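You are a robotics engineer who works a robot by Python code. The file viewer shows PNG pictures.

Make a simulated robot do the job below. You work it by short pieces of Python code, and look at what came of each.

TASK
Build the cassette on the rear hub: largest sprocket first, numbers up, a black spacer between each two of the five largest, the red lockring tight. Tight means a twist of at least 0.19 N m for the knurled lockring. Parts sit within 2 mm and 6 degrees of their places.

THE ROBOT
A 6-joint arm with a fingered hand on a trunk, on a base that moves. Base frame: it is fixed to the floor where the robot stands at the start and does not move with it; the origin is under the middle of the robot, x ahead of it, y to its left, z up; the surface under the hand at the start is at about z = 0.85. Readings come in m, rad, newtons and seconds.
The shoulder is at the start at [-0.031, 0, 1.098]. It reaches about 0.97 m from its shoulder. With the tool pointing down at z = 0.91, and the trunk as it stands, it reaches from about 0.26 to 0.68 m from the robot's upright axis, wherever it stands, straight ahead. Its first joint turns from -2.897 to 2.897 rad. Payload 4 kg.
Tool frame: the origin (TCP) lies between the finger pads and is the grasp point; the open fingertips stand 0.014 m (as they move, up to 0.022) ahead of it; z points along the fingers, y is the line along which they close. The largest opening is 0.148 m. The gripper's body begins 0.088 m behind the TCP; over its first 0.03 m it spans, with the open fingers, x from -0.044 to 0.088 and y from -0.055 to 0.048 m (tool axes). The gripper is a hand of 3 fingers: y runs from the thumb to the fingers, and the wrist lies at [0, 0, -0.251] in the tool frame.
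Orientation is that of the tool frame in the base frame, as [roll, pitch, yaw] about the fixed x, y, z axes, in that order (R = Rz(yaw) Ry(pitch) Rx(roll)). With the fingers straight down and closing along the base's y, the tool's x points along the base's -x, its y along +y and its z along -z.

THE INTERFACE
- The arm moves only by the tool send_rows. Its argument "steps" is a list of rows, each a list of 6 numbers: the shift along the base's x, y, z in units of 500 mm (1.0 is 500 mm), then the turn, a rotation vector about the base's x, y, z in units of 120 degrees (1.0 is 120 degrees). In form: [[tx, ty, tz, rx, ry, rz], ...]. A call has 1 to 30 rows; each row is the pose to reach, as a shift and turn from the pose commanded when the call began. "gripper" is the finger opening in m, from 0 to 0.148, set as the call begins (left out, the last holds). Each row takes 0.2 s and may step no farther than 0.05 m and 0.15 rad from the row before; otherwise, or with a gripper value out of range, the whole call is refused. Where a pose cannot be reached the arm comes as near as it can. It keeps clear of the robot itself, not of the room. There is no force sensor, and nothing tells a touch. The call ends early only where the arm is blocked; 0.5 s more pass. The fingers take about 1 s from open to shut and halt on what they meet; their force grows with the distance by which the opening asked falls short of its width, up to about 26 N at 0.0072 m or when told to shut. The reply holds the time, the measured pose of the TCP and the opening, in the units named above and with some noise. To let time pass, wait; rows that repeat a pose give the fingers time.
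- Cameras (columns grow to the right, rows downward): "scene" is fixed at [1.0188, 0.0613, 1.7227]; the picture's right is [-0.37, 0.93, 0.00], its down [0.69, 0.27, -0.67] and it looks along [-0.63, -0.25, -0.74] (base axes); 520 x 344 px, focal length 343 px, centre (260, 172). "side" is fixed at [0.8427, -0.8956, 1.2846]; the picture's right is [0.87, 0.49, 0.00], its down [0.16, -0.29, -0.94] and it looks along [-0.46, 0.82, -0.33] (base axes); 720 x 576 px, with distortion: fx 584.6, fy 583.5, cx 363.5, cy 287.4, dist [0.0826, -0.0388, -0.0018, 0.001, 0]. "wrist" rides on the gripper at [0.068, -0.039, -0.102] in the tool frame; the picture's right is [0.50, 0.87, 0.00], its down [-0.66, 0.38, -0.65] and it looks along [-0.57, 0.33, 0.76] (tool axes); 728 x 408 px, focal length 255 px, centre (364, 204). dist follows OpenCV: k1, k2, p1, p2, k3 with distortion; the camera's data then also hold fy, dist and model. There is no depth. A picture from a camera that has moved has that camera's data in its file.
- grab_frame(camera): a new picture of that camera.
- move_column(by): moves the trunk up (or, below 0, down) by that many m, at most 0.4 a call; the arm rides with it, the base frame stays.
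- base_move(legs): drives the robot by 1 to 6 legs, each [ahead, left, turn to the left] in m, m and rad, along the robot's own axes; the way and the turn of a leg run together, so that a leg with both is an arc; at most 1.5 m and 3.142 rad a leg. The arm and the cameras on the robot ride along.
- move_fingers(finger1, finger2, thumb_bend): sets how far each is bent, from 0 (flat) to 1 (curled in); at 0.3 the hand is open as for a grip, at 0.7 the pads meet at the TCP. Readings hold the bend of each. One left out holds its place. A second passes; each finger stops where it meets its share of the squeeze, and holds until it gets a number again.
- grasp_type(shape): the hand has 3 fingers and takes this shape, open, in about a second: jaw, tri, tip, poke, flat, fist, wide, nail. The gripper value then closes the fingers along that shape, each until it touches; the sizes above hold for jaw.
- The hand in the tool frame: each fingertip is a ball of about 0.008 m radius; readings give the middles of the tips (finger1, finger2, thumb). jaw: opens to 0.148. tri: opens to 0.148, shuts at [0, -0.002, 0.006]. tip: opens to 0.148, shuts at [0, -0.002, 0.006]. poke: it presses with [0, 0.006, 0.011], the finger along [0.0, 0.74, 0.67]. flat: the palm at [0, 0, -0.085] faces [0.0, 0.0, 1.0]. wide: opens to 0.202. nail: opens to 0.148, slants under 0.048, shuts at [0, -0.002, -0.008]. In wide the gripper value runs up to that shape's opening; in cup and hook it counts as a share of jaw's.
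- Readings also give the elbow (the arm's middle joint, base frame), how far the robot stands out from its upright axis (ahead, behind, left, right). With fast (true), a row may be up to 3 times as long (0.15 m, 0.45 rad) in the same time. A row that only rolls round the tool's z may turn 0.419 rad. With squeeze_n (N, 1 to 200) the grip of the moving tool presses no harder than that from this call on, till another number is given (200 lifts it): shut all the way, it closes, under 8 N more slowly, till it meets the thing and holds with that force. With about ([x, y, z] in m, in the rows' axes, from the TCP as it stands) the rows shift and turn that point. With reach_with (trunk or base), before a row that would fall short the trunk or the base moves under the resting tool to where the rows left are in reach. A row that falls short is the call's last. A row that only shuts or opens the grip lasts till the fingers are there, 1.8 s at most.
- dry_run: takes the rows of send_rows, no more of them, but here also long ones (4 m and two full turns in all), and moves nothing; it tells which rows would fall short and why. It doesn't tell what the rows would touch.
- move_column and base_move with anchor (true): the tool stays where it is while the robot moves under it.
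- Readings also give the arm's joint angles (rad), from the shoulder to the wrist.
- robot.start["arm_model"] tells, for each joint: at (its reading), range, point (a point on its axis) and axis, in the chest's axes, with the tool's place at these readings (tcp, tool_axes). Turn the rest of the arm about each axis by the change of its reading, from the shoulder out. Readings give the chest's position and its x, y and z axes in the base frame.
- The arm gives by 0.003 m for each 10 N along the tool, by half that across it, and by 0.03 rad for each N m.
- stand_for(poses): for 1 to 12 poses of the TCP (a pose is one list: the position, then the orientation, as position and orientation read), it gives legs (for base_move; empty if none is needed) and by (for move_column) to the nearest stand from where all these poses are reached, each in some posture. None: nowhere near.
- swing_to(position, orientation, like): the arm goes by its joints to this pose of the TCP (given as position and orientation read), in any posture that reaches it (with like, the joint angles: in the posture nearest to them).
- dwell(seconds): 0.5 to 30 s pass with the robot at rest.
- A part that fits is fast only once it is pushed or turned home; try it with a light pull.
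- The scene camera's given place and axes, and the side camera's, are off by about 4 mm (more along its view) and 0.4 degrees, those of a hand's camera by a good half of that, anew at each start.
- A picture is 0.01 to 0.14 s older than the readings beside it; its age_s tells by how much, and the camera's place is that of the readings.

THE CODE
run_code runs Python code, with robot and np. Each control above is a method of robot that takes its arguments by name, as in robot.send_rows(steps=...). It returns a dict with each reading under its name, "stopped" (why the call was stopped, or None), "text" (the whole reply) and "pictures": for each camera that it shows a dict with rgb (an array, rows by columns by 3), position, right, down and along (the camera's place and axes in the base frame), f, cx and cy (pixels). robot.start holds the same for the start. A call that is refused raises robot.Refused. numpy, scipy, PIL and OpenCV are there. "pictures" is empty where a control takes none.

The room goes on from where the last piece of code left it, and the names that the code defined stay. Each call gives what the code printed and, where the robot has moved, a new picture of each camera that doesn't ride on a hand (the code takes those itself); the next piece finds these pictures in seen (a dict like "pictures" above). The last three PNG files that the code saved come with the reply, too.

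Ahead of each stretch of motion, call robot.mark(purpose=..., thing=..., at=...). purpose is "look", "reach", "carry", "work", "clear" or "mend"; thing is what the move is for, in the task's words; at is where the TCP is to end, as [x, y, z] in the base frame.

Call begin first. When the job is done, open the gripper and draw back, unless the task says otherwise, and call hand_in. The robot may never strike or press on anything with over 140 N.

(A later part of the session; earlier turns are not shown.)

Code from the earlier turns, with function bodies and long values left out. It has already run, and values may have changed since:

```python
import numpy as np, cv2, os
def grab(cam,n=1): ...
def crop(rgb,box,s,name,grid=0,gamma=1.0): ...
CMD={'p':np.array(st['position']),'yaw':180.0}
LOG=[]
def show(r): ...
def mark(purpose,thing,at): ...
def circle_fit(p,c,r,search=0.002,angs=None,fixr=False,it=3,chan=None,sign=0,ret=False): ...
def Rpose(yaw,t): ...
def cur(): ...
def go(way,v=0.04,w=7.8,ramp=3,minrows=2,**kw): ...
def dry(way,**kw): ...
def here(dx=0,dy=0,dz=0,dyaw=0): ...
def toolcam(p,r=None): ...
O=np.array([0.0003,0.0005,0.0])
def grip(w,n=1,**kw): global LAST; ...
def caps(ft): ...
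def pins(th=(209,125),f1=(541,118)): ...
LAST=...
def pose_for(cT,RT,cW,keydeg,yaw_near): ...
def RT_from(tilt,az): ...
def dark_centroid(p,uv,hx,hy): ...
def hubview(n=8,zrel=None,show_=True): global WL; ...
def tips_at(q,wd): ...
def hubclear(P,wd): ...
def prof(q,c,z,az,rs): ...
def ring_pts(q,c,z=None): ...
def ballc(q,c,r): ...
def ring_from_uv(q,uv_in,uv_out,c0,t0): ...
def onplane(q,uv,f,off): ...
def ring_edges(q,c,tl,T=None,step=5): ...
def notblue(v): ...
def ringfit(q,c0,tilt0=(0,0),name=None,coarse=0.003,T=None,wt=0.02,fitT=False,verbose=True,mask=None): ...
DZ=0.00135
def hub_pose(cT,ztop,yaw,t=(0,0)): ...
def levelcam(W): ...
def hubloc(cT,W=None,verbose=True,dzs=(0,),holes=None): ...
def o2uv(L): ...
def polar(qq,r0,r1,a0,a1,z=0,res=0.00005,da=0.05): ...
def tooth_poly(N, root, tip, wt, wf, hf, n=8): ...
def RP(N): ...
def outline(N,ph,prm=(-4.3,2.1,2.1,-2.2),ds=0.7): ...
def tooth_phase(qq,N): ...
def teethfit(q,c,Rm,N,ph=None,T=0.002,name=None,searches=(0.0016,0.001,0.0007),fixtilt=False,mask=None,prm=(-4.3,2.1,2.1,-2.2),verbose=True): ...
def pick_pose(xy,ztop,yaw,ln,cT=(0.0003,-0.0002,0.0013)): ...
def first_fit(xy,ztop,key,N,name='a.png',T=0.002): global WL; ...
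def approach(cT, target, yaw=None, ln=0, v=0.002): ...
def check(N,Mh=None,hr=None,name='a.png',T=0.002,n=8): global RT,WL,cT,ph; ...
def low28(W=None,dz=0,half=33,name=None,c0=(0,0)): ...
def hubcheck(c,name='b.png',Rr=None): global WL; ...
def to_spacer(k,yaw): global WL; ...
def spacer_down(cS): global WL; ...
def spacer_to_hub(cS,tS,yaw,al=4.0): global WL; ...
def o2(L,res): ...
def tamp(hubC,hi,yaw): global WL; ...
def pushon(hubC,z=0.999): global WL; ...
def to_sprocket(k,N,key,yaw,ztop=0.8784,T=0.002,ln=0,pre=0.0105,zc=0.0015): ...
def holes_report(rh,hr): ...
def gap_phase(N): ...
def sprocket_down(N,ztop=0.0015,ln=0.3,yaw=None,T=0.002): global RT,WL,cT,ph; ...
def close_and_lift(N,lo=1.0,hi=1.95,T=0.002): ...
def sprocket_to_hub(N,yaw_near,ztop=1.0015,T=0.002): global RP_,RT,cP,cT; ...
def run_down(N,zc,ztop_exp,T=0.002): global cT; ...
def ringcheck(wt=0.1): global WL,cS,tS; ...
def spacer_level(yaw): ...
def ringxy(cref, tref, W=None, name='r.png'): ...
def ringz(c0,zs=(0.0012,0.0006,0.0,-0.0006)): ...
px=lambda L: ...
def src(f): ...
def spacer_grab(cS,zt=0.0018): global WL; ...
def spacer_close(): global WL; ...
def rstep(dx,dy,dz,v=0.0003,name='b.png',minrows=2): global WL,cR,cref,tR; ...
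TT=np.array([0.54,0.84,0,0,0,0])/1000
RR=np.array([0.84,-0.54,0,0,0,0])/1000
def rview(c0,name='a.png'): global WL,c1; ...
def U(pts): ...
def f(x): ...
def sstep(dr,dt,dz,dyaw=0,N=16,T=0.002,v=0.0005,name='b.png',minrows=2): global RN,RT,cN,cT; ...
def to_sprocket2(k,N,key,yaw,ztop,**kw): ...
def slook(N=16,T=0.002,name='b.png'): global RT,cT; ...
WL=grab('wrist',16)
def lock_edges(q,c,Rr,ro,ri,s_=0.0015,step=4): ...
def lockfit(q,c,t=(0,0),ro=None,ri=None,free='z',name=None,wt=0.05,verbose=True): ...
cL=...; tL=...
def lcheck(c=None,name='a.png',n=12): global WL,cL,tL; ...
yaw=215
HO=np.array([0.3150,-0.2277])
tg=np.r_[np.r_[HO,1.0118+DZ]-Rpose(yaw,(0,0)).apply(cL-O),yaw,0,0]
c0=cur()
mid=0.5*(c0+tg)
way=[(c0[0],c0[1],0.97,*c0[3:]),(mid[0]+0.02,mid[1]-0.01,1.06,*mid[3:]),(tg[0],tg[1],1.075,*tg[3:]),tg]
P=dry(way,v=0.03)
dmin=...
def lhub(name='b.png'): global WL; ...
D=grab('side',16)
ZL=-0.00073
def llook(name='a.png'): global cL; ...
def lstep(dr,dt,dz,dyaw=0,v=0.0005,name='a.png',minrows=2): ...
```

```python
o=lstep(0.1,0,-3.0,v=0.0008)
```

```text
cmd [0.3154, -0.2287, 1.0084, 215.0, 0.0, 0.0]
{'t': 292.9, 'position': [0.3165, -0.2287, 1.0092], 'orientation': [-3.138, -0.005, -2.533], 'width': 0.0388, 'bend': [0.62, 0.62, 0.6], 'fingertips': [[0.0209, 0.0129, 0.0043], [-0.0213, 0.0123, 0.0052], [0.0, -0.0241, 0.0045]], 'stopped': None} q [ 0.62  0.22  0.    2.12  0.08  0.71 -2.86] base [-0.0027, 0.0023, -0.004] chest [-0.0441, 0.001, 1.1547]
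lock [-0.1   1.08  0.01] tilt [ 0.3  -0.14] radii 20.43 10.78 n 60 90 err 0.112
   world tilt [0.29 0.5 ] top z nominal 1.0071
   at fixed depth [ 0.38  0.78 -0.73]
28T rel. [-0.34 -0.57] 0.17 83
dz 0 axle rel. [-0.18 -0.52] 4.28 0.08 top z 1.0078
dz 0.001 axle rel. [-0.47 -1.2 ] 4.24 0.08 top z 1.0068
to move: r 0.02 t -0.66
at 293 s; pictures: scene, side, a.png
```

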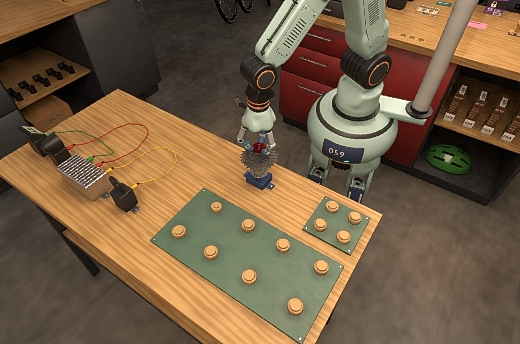

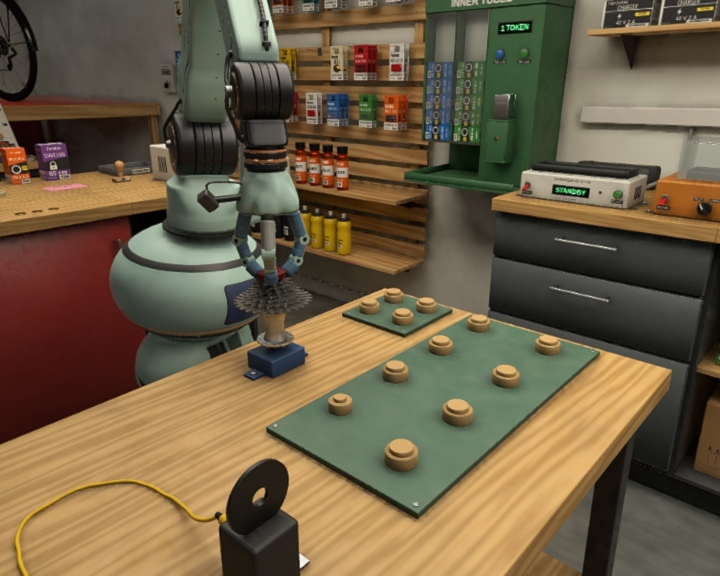

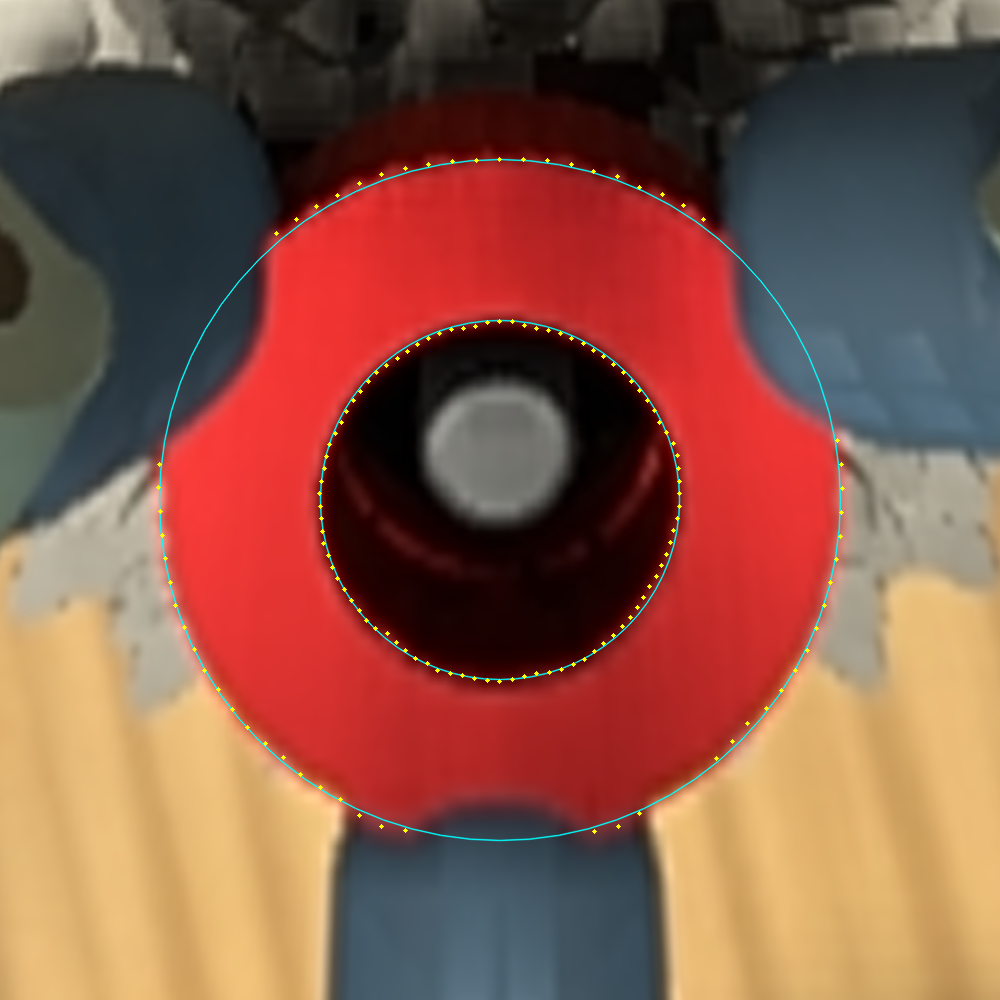

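```python
mark('work','red lockring',[0.3151,-0.2291,1.006])
o=lstep(0.0,-0.55,0,v=0.0003)
```

```text
cmd [0.3151, -0.2291, 1.0084, 215.0, 0.0, 0.0]
{'t': 293.4, 'position': [0.3165, -0.229, 1.0092], 'orientation': [-3.14, -0.005, -2.533], 'width': 0.039, 'bend': [0.62, 0.61, 0.6], 'fingertips': [[0.0209, 0.0129, 0.0043], [-0.0212, 0.0128, 0.005], [0.0, -0.0241, 0.0045]], 'stopped': None} q [ 0.62  0.22  0.    2.12  0.08  0.71 -2.86] base [-0.0027, 0.0023, -0.004] chest [-0.0438, 0.0013, 1.1547]
lock [-0.43  1.34  0.02] tilt [ 0.11 -0.39] radii 20.43 10.78 n 56 90 err 0.109
   world tilt [-0.    0.57] top z nominal 1.007
   at fixed depth [ 0.06  1.04 -0.73]
28T rel. [-0.32 -0.65] 0.14 79
dz 0 axle rel. [-0.16 -0.55] 4.29 0.06 top z 1.0078
dz 0.001 axle rel. [-0.45 -1.23] 4.25 0.06 top z 1.0068
to move: r 0.09 t -0.72
at 293 s; pictures: scene, side, a.png
```

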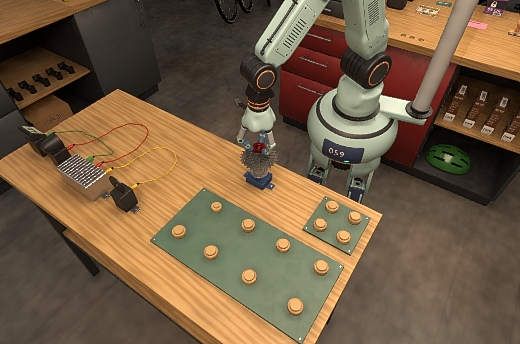

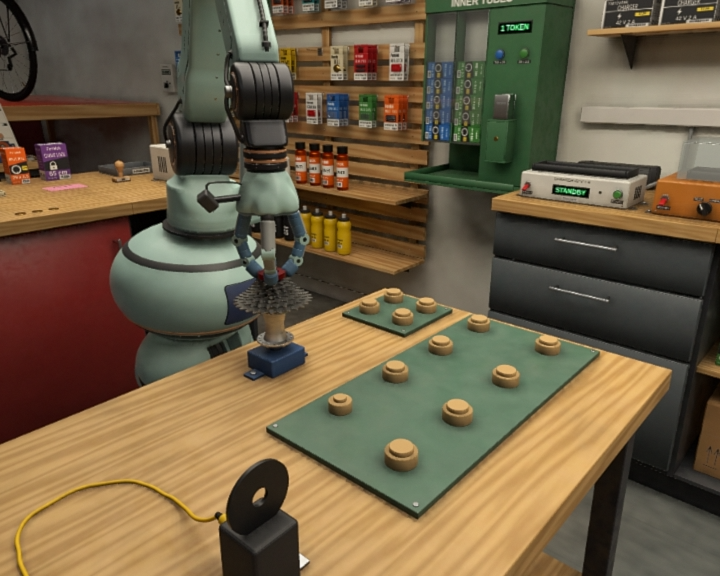

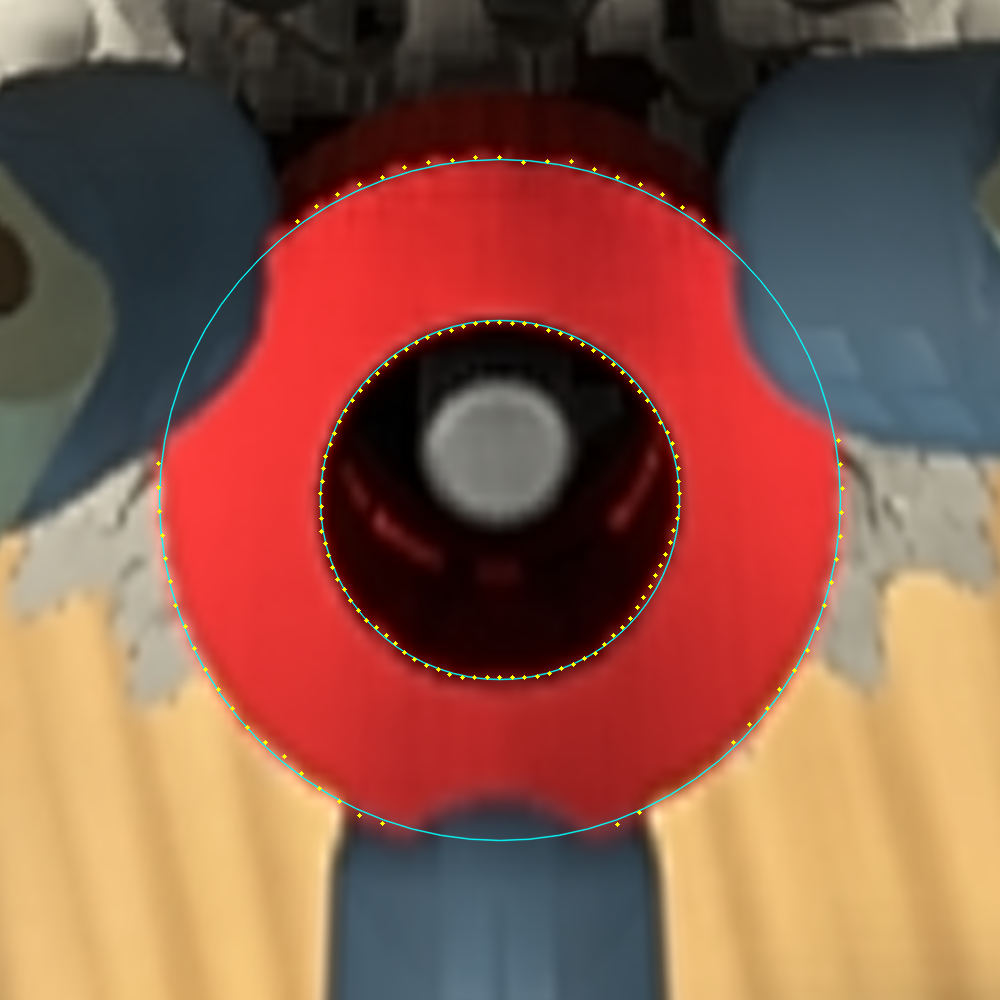

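```python
HC=np.array([0.3152,-0.2285])
go([(0.3152,-0.2286,1.0083,200,0,0),(*HC,1.0080,95,0,0)],w=8.2,ramp=2); o=llook()
D=grab('side',16); crop(D['rgb'],(235,245,315,315),12,'d.png',10,0.7)
```

```text
cmd [0.3152, -0.2285, 1.008, 95.0, 0.0, 0.0]
{'t': 296.9, 'position': [0.3161, -0.2283, 1.0091], 'orientation': [-3.139, 0.005, 1.66], 'width': 0.039, 'bend': [0.62, 0.62, 0.6], 'fingertips': [[0.0209, 0.0129, 0.0043], [-0.0211, 0.0118, 0.005], [0.0, -0.0241, 0.0045]], 'stopped': None} q [ 0.62  0.22  0.    2.13  0.08  0.71 -0.77] base [-0.0027, 0.0023, -0.004] chest [-0.044, 0.001, 1.1547]
lock [-0.76  1.69  1.12] tilt [1.3  0.75] radii 20.43 10.78 n 45 88 err 0.143
   world tilt [-0.38 -1.13] top z nominal 1.0055
   at fixed depth [ 0.46  0.94 -0.73]
28T rel. [-0.41  0.35] 0.18 81
dz 0 axle rel. [-0.38  0.25] 4.43 0.05 top z 1.0074
dz 0.001 axle rel. [-0.82  0.85] 4.39 0.05 top z 1.0064
to move: r -0.53 t 0.07
at 297 s; pictures: scene, side, a.png, d.png
```

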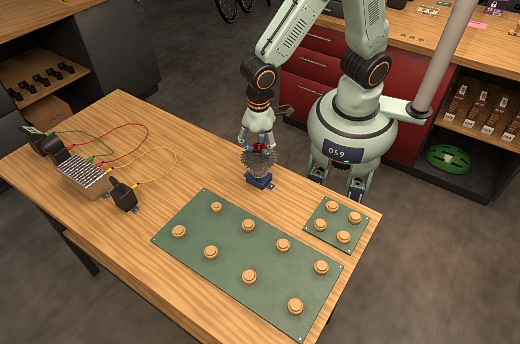

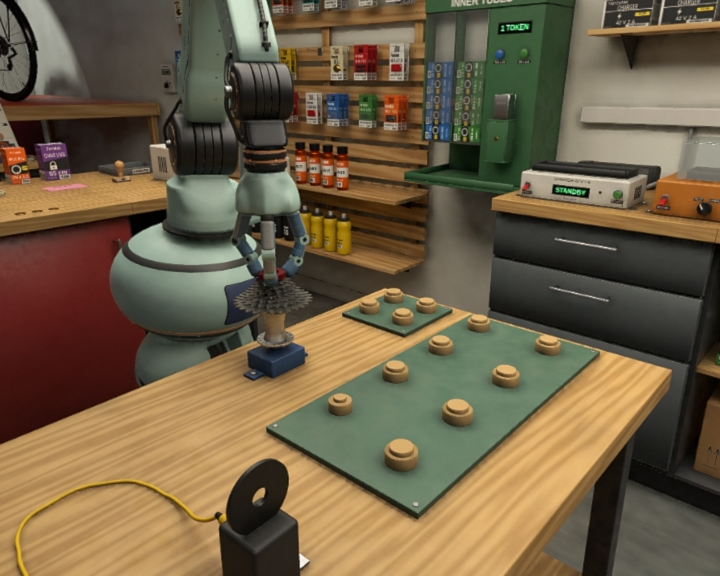

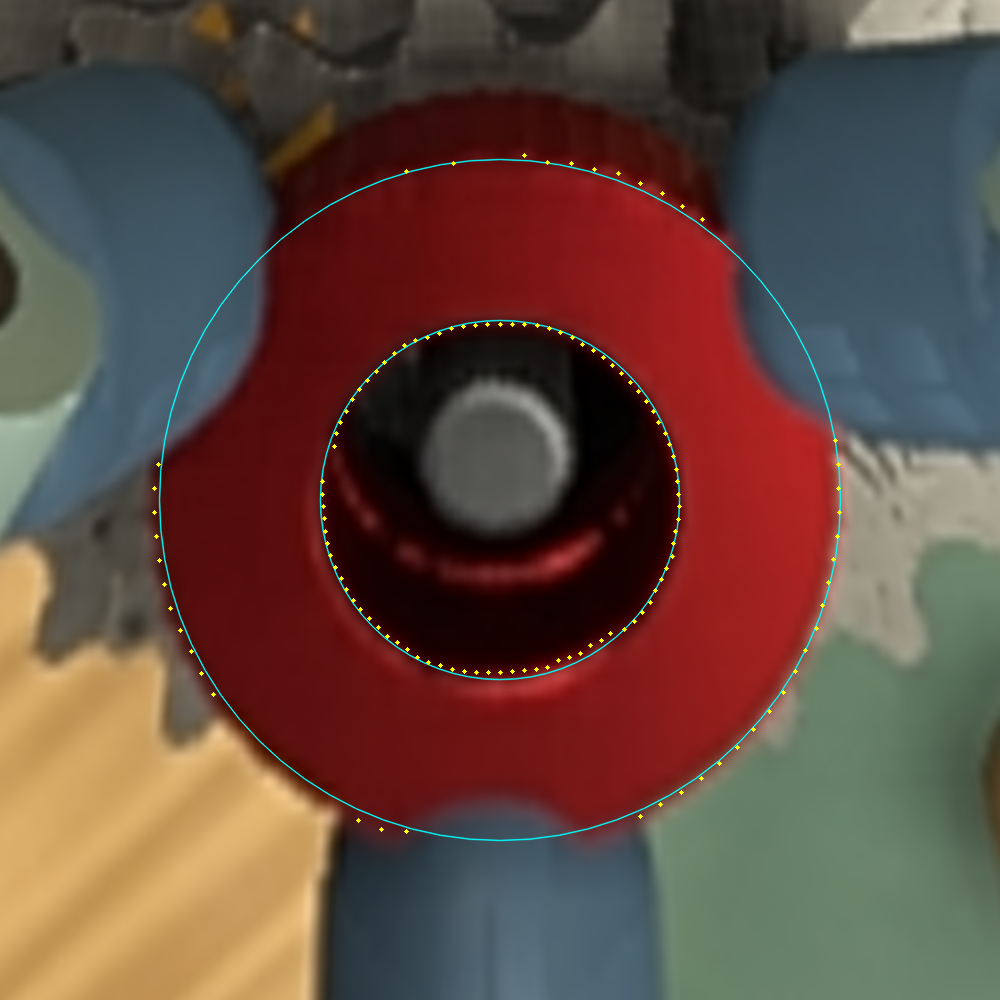

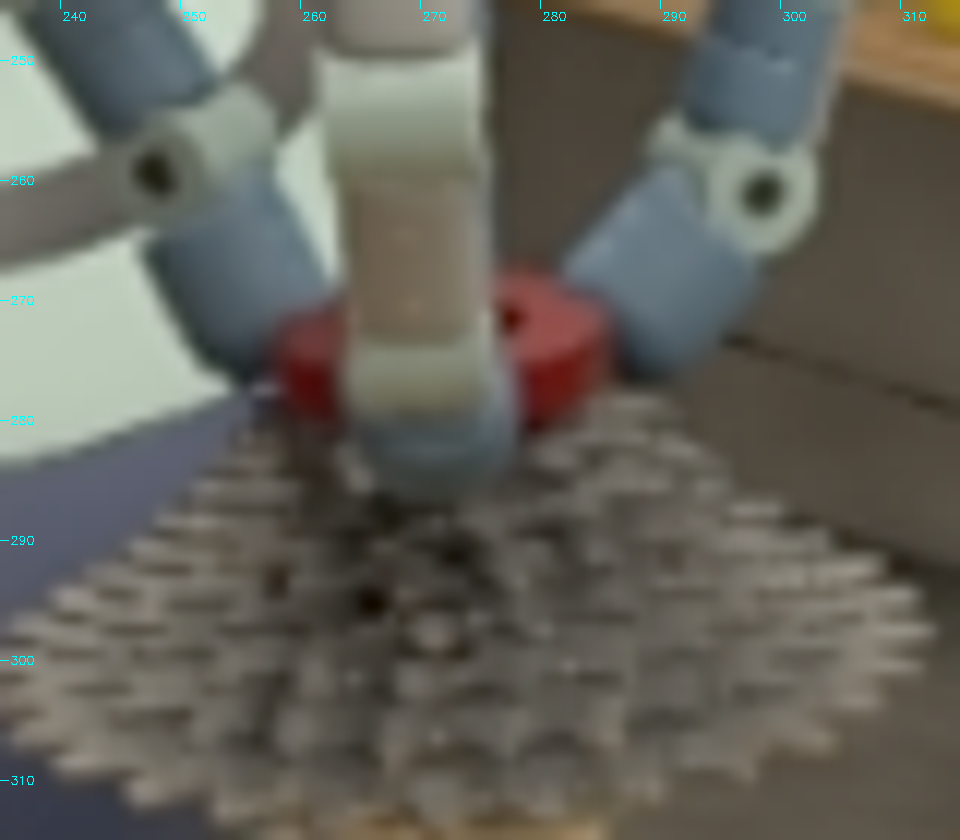

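```python
def lheight(name='a.png'):
    # ring top from its parallax against the axle end (both on the hub's axis)
    global cL
    lcheck(name=name); Lq,Rm=levelcam(WL); cam=Lq['position']; cW=Rm@cL; z0=-(CMD['p'][2]-DZ)
    k,e,n=low28(dz=0.0005,c0=cW)
    ax,ra,e2=circle_fit(Lq,[k[0],k[1],1.0046+z0],0.0046,0.002,chan=[0,1,1],sign=-1,fixr=True); ax,ra,e2=circle_fit(Lq,ax,0.0045,0.0008,chan=[0,1,1],sign=-1)
    u=cam[:2]-k[:2]; D_=np.linalg.norm(u); u/=D_
    tz=lambda p:(cam[2]-p[2])*D_/((cam[:2]-p[:2])@u)      # depth at which the sight line through p meets the axis
    dA,dR=tz(ax),tz(cW); print('hand lower by',round((cam[2]-dA-z0-1.0046)*1000,2),'ring top',round(1.0046+dA-dR,5),'ring z in tool',round((dR-cam[2])*1000,2),'side',round(np.cross(u,(ax-cW)[:2])*1000,2),'axle',round(ra*1000,2),round(e2,2),'28T',round(e,2),n)
    return 1.0046+dA-dR
h=lheight(None)
go([(*HC,1.0072,-110,0,0)],w=8.2,ramp=2); h=lheight()
D=grab('side',16); crop(D['rgb'],(235,245,315,315),12,'d.png',10,0.7)
```

```text
lock [-0.87  1.77  1.31] tilt [1.46 0.96] radii 20.43 10.78 n 40 88 err 0.123
   world tilt [-0.58 -1.31] top z nominal 1.0053
hand lower by 0.14 ring top 1.00791 ring z in tool -1.39 side 0.17 axle 4.43 0.05 28T 0.17 81
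cmd [0.3152, -0.2285, 1.0072, -110.0, 0.0, 0.0]
{'t': 302.9, 'position': [0.3157, -0.2279, 1.0073], 'orientation': [-3.14, 0.006, -1.922], 'width': 0.0383, 'bend': [0.63, 0.63, 0.6], 'fingertips': [[0.0178, 0.0125, 0.004], [-0.0191, 0.0107, 0.0043], [-0.0005, -0.0223, 0.0041]], 'stopped': None} q [0.62 0.23 0.   2.13 0.1  0.71 2.8 ] base [-0.0027, 0.0023, -0.004] chest [-0.0441, 0.0013, 1.1547]
lock [ 0.03  0.38 -1.21] tilt [ 1.72 -0.64] radii 20.43 10.78 n 46 90 err 0.102
   world tilt [-0.23  1.56] top z nominal 1.0071
hand lower by 0.34 ring top 1.00745 ring z in tool -1.94 side -0.01 axle 4.31 0.09 28T 0.16 78
at 303 s; pictures: scene, side, a.png, d.png
```

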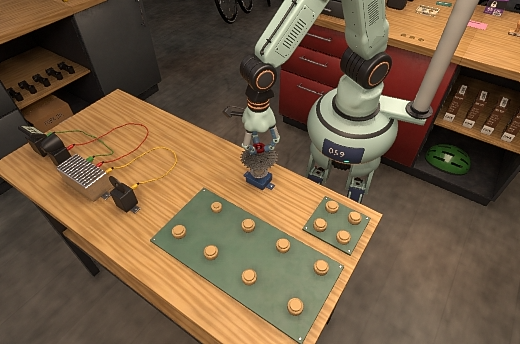

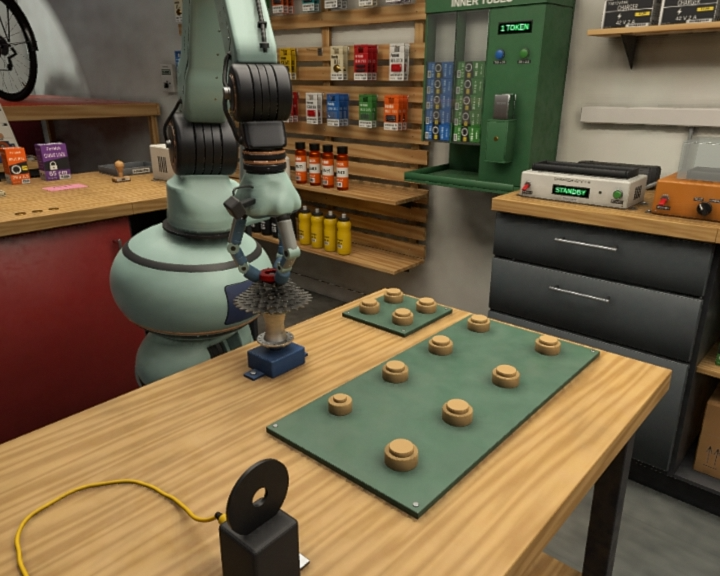

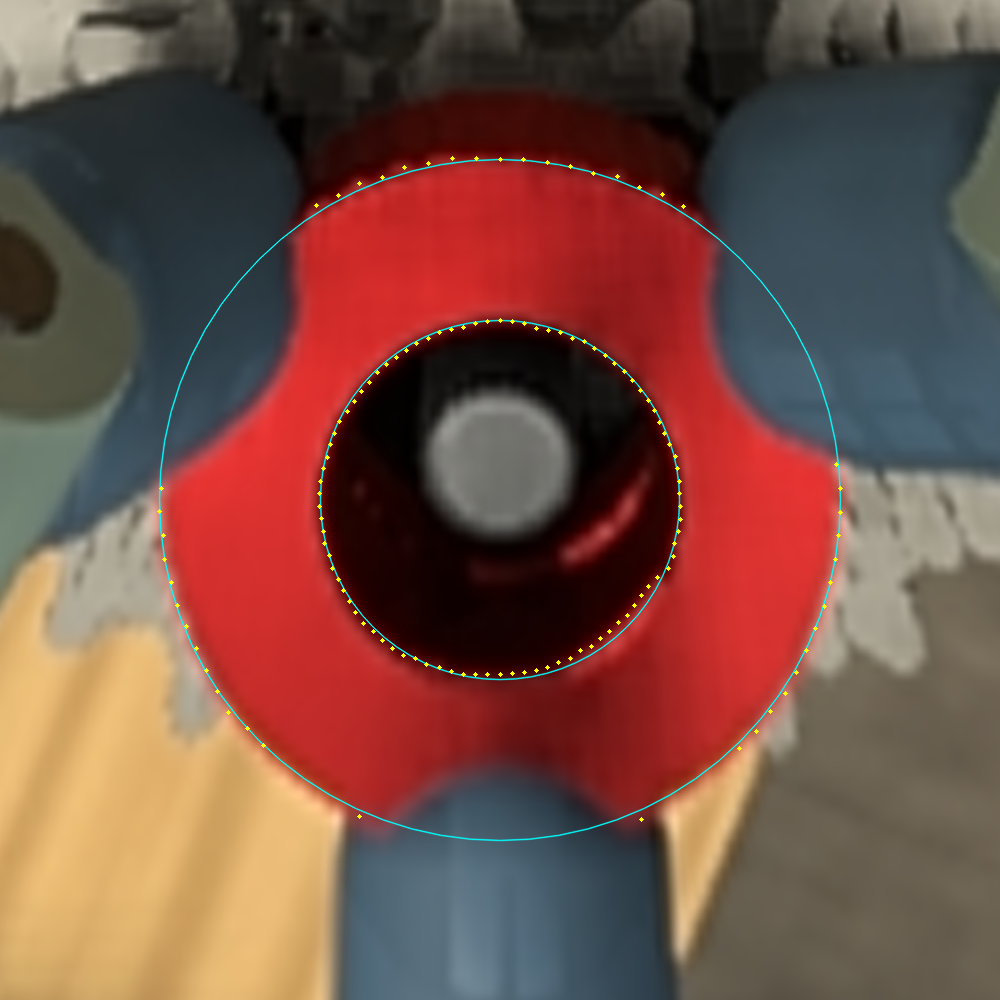

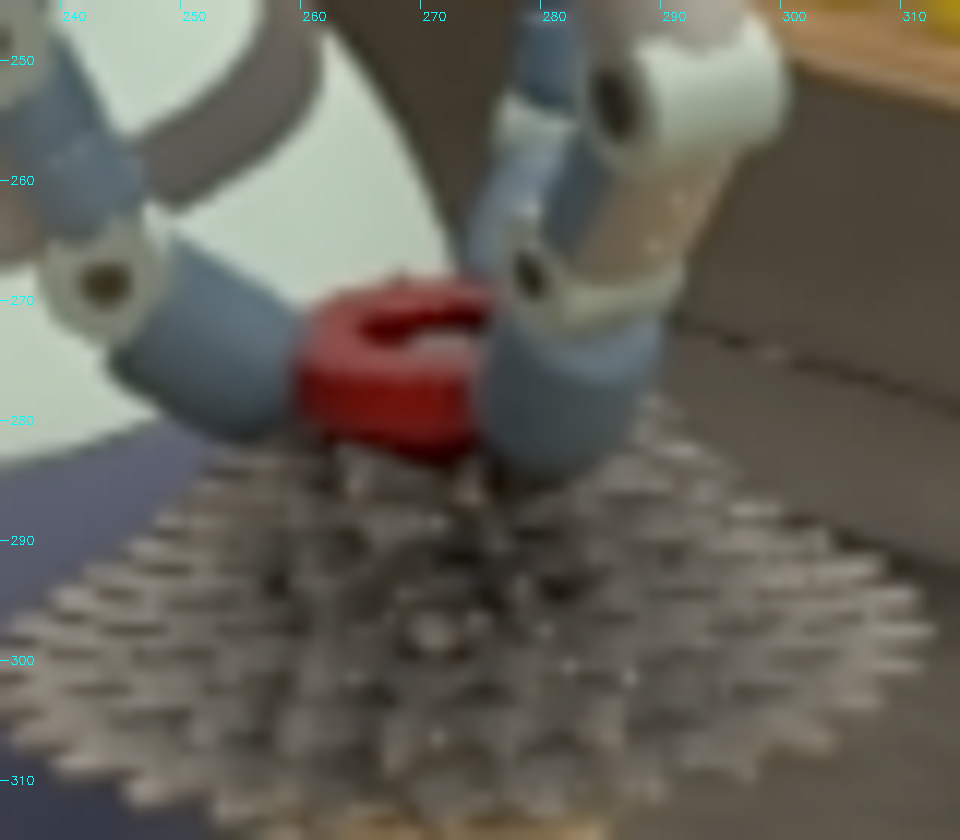

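```python
def rollrows(total,step,ramp=2):
    n=1
    while True:
        sp=np.minimum(1,np.minimum(np.arange(1,n+1),np.arange(n,0,-1))/ramp)
        if sp.sum()*step>=abs(total): break
        n+=1
    return np.cumsum(sp)/sp.sum()*total
def roll(to,step,dz=0,first=0,dxy=(0,0),test=False,**kw):
    global LAST
    d=[dxy[0]/0.5,dxy[1]/0.5,dz/0.5]
    rows=[[0,0,0,0,0,0]]*first+([d+[0,0,0]] if np.any(d) else [])+[d+[0,0,float(a)/120] for a in rollrows(to-CMD['yaw'],step)]
    txt=robot.dry_run(steps=rows)['text'].split('\n')[0]; print(len(rows),txt)
    if test or 'every row is in reach' not in txt: return None
    r=robot.send_rows(steps=rows,**kw); CMD['p']=CMD['p']+[dxy[0],dxy[1],dz]; CMD['yaw']=float(to); LAST=r; LOG.append((cur(),{k:v for k,v in r.items() if k!='pictures'})); show(r)
    if r['stopped']: print('STOPPED',r['text'])
    return r
r=roll(215,22,dz=0.0011,first=1,gripper=0.052,squeeze_n=10)
if r:
    cL=np.array([0.0006,0.0004,0.0]); tL=np.zeros(2); h=lheight(); W215=[WL]
    D=grab('side',20); S215=[D]; crop(D['rgb'],(235,245,315,315),12,'d.png',10,0.7)
```

```text
18 every row is in reach
{'t': 307.5, 'position': [0.3159, -0.2283, 1.0074], 'orientation': [3.139, -0.001, -2.529], 'width': 0.0513, 'bend': [0.56, 0.56, 0.56], 'fingertips': [[0.0293, 0.0175, 0.006], [-0.0305, 0.0171, 0.0053], [-0.0008, -0.0341, 0.0058]], 'stopped': None} q [ 0.62  0.23  0.    2.12  0.09  0.71 -2.87] base [-0.0027, 0.0023, -0.004] chest [-0.044, 0.0009, 1.1547]
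lock [-0.24  0.97 -0.9 ] tilt [ 0.41 -0.44] radii 20.43 10.78 n 81 90 err 0.101
   world tilt [0.15 0.65] top z nominal 1.0078
hand lower by 1.49 ring top 1.00756 ring z in tool -2.1 side 0.02 axle 4.41 0.1 28T 0.14 78
at 307 s; pictures: scene, side, a.png, d.png
```

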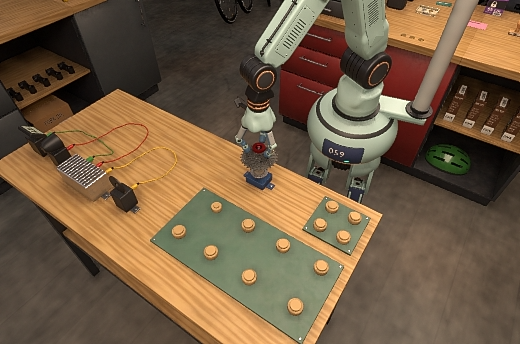

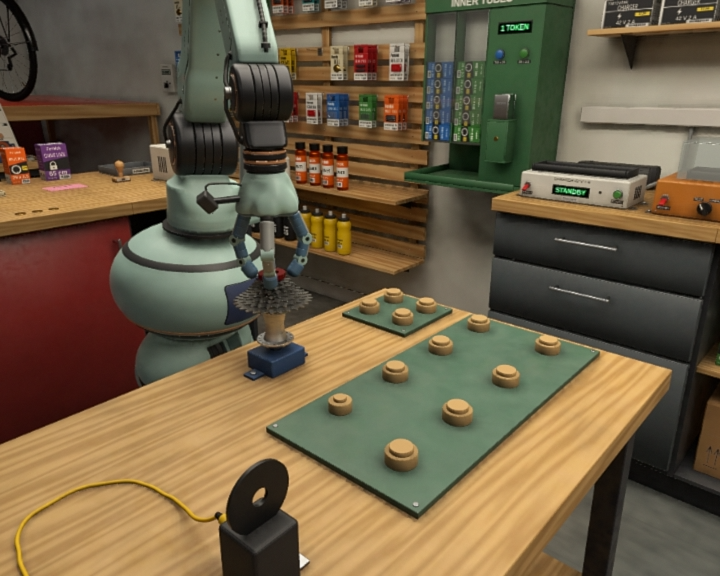

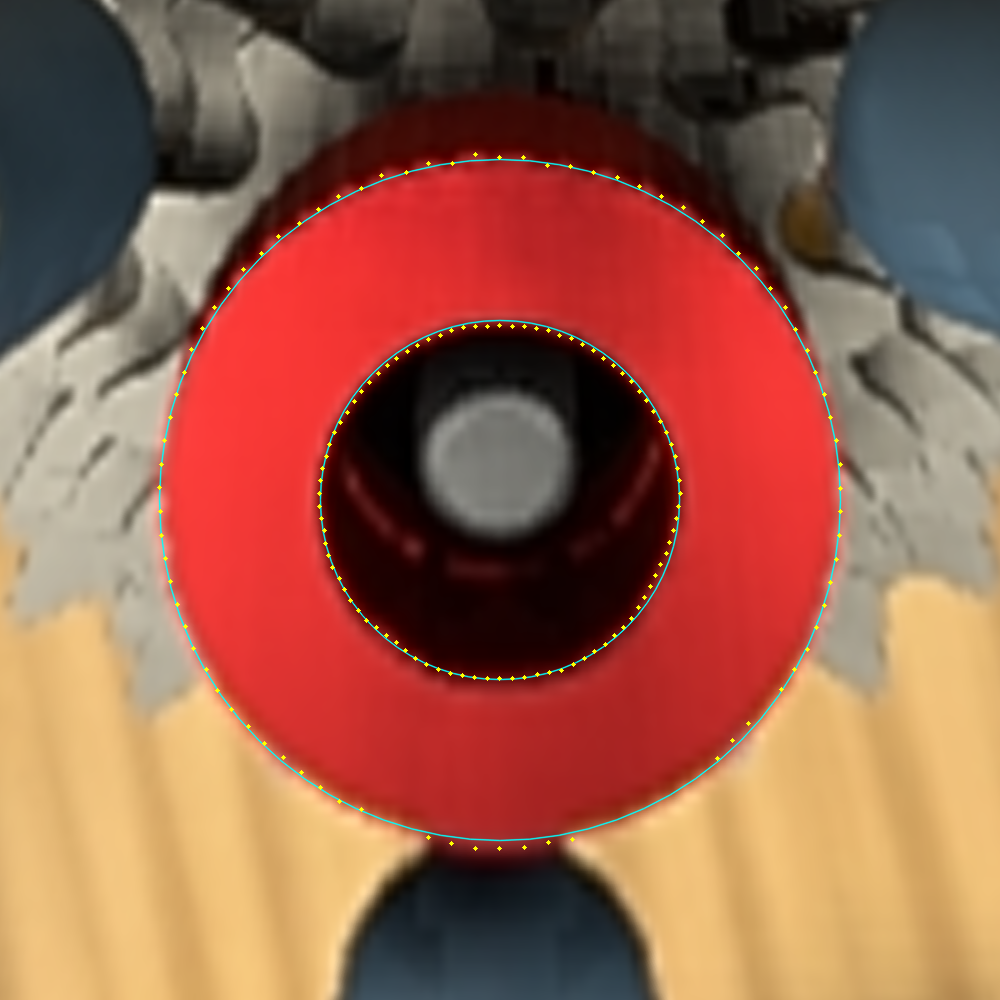

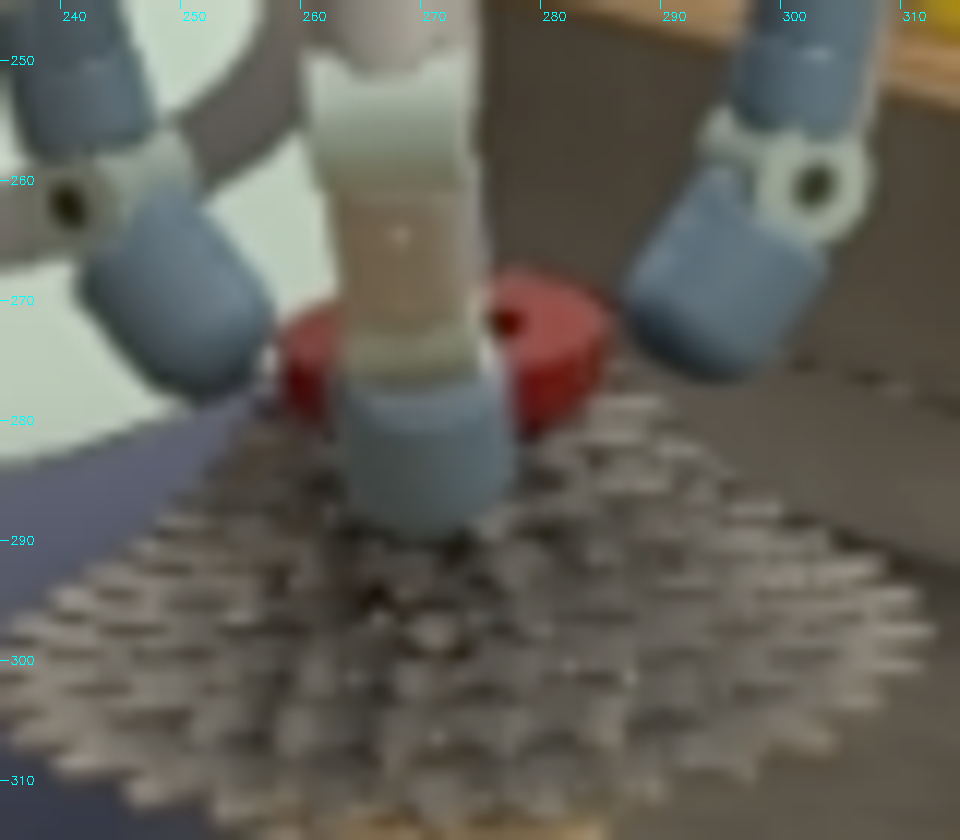

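```python
go([here(dz=0.0010)],v=0.001,ramp=1); h=lheight(None)
grip(0.028,squeeze_n=10); h=lheight(None)
r=roll(-110,16); h=lheight()
D=grab('side',20); crop(D['rgb'],(235,245,315,315),12,'d.png',10,0.7)
```

```text
cmd [0.3152, -0.2285, 1.0093, 215.0, 0.0, 0.0]
{'t': 307.9, 'position': [0.3176, -0.2285, 1.0095], 'orientation': [3.141, 0.001, -2.531], 'width': 0.0513, 'bend': [0.56, 0.56, 0.56], 'fingertips': [[0.0293, 0.0175, 0.006], [-0.0305, 0.0171, 0.0053], [-0.0008, -0.0341, 0.0058]], 'stopped': None} q [ 0.62  0.23  0.    2.12  0.09  0.71 -2.87] base [-0.0027, 0.0023, -0.004] chest [-0.044, 0.0009, 1.1547]
lock [-0.2   0.97  0.03] tilt [ 0.41 -0.62] radii 20.43 10.78 n 81 90 err 0.111
   world tilt [0.06 0.7 ] top z nominal 1.0079
hand lower by 1.4 ring top 1.00756 ring z in tool -1.01 side 0.06 axle 4.38 0.11 28T 0.14 78
{'t': 308.9, 'position': [0.3176, -0.2283, 1.01], 'orientation': [3.141, 0.001, -2.531], 'width': 0.0328, 'bend': [0.62, 0.62, 0.61], 'fingertips': [[0.0197, 0.0118, 0.0047], [-0.021, 0.012, 0.0054], [0.0007, -0.0213, 0.0049]], 'stopped': None} q [ 0.62  0.22  0.    2.12  0.09  0.71 -2.87] base [-0.0027, 0.0023, -0.004] chest [-0.044, 0.001, 1.1547]
lock [-0.48  1.01  1.  ] tilt [ 0.41 -0.43] radii 20.43 10.78 n 54 90 err 0.086
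   world tilt [0.17 0.55] top z nominal 1.007
hand lower by 0.8 ring top 1.00763 ring z in tool -0.48 side 0.01 axle 4.34 0.06 28T 0.14 79
22 every row is in reach
{'t': 313.7, 'position': [0.3174, -0.2281, 1.0098], 'orientation': [3.142, 0.006, -1.926], 'width': 0.0312, 'bend': [0.63, 0.63, 0.62], 'fingertips': [[0.0192, 0.0098, 0.0051], [-0.0186, 0.011, 0.0043], [0.0007, -0.0213, 0.0049]], 'stopped': None} q [0.62 0.22 0.   2.13 0.1  0.71 2.8 ] base [-0.0027, 0.0023, -0.004] chest [-0.044, 0.0009, 1.1547]
lock [-0.1   0.44  1.25] tilt [ 1.53 -0.85] radii 20.43 10.78 n 49 90 err 0.136
   world tilt [-0.45  1.36] top z nominal 1.0067
hand lower by 0.85 ring top 1.00661 ring z in tool 0.49 side -0.01 axle 4.37 0.07 28T 0.11 78
at 314 s; pictures: scene, side, a.png, d.png
```

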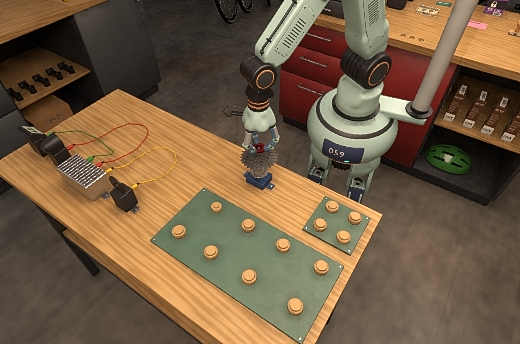

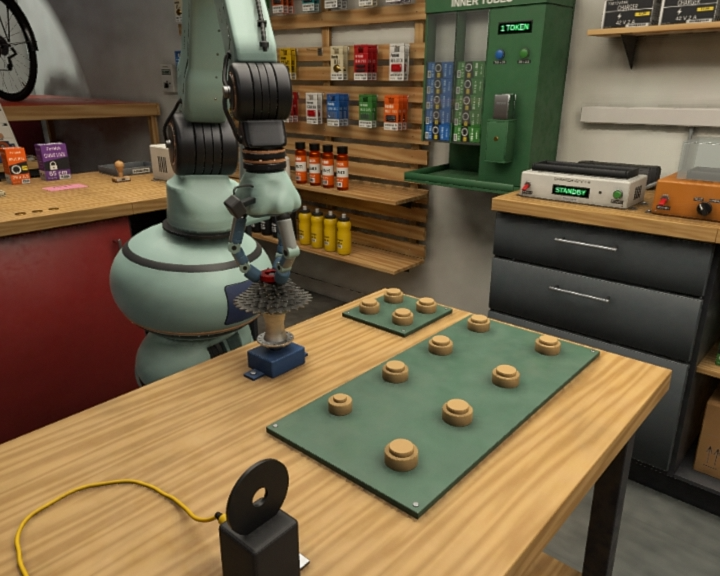

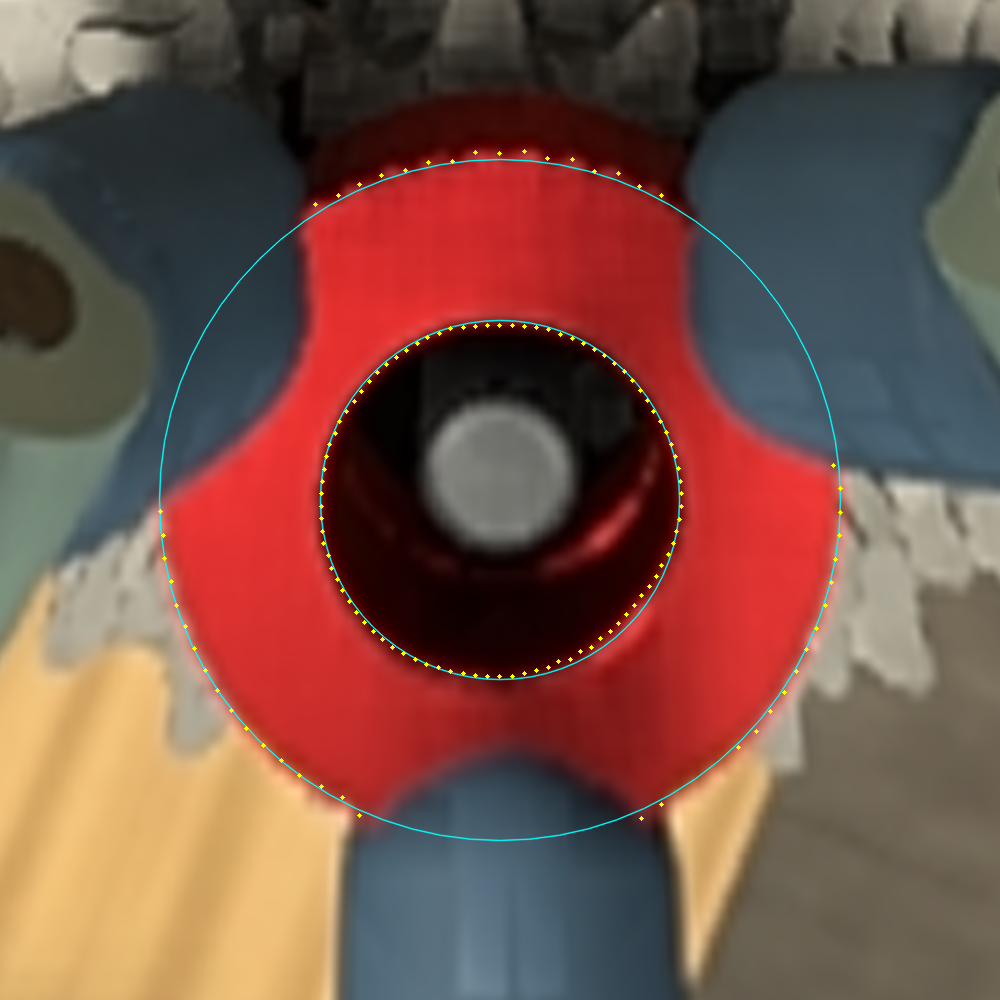

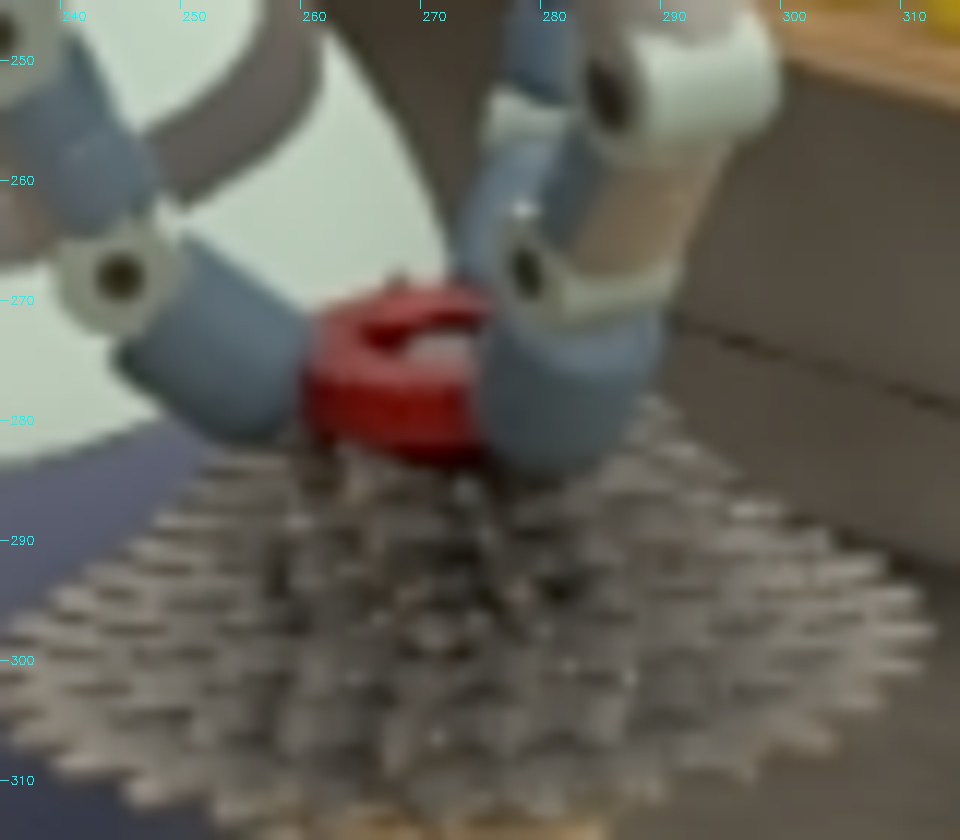

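```python
def cycle(dz=0,sq=10,to=-110,step=16):
    global cL,tL
    r=roll(215,22,dz=dz,first=1,gripper=0.052,squeeze_n=sq)
    cL=np.array([0.0,0.0008,cL[2]]); tL=np.zeros(2); h0=lheight(None); W215.append(WL)
    grip(0.028,squeeze_n=sq); lheight(None)
    r=roll(to,step); h=lheight()
    D=grab('side',20); crop(D['rgb'],(235,245,315,315),12,'d.png',10,0.7)
cycle(dz=-0.0005)
```

```text
18 every row is in reach
{'t': 318.3, 'position': [0.317, -0.2293, 1.0084], 'orientation': [-3.141, 0.004, -2.529], 'width': 0.054, 'bend': [0.56, 0.56, 0.55], 'fingertips': [[0.0303, 0.0165, 0.0061], [-0.0299, 0.0172, 0.0047], [0.0002, -0.0337, 0.0057]], 'stopped': None} q [ 0.62  0.23  0.    2.13  0.09  0.71 -2.88] base [-0.0027, 0.0023, -0.004] chest [-0.044, 0.001, 1.1547]
lock [-0.16  1.02  0.22] tilt [ 0.8  -0.65] radii 20.43 10.78 n 78 90 err 0.128
   world tilt [0.28 1.03] top z nominal 1.0072
hand lower by 1.72 ring top 1.0066 ring z in tool -0.87 side 0.04 axle 4.41 0.11 28T 0.13 78
{'t': 319.1, 'position': [0.3168, -0.229, 1.0089], 'orientation': [3.14, 0.002, -2.533], 'width': 0.0355, 'bend': [0.6, 0.6, 0.61], 'fingertips': [[0.0223, 0.0123, 0.0055], [-0.0234, 0.0129, 0.0055], [0.0001, -0.0221, 0.0047]], 'stopped': None} q [ 0.62  0.22  0.    2.13  0.09  0.71 -2.87] base [-0.0027, 0.0023, -0.004] chest [-0.0441, 0.0011, 1.1547]
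lock [-0.71  1.41  2.05] tilt [ 0.53 -0.53] radii 20.43 10.78 n 49 90 err 0.097
   world tilt [0.   0.66] top z nominal 1.0054
hand lower by 0.39 ring top 1.00673 ring z in tool 0.33 side 0.02 axle 4.35 0.06 28T 0.16 79
22 every row is in reach
{'t': 324.1, 'position': [0.3165, -0.2293, 1.0083], 'orientation': [3.142, 0.001, -1.922], 'width': 0.0327, 'bend': [0.63, 0.63, 0.61], 'fingertips': [[0.0199, 0.011, 0.0048], [-0.0193, 0.0113, 0.0051], [0.0001, -0.0221, 0.0047]], 'stopped': None} q [0.62 0.22 0.   2.13 0.09 0.71 2.8 ] base [-0.0027, 0.0023, -0.004] chest [-0.0439, 0.0009, 1.1547]
lock [-0.29  0.17  1.7 ] tilt [ 1.39 -1.28] radii 20.43 10.78 n 48 90 err 0.136
   world tilt [-0.73  1.75] top z nominal 1.0057
hand lower by 0.77 ring top 1.00571 ring z in tool 0.97 side -0.01 axle 4.34 0.07 28T 0.11 85
at 324 s; pictures: scene, side, a.png, d.png
```

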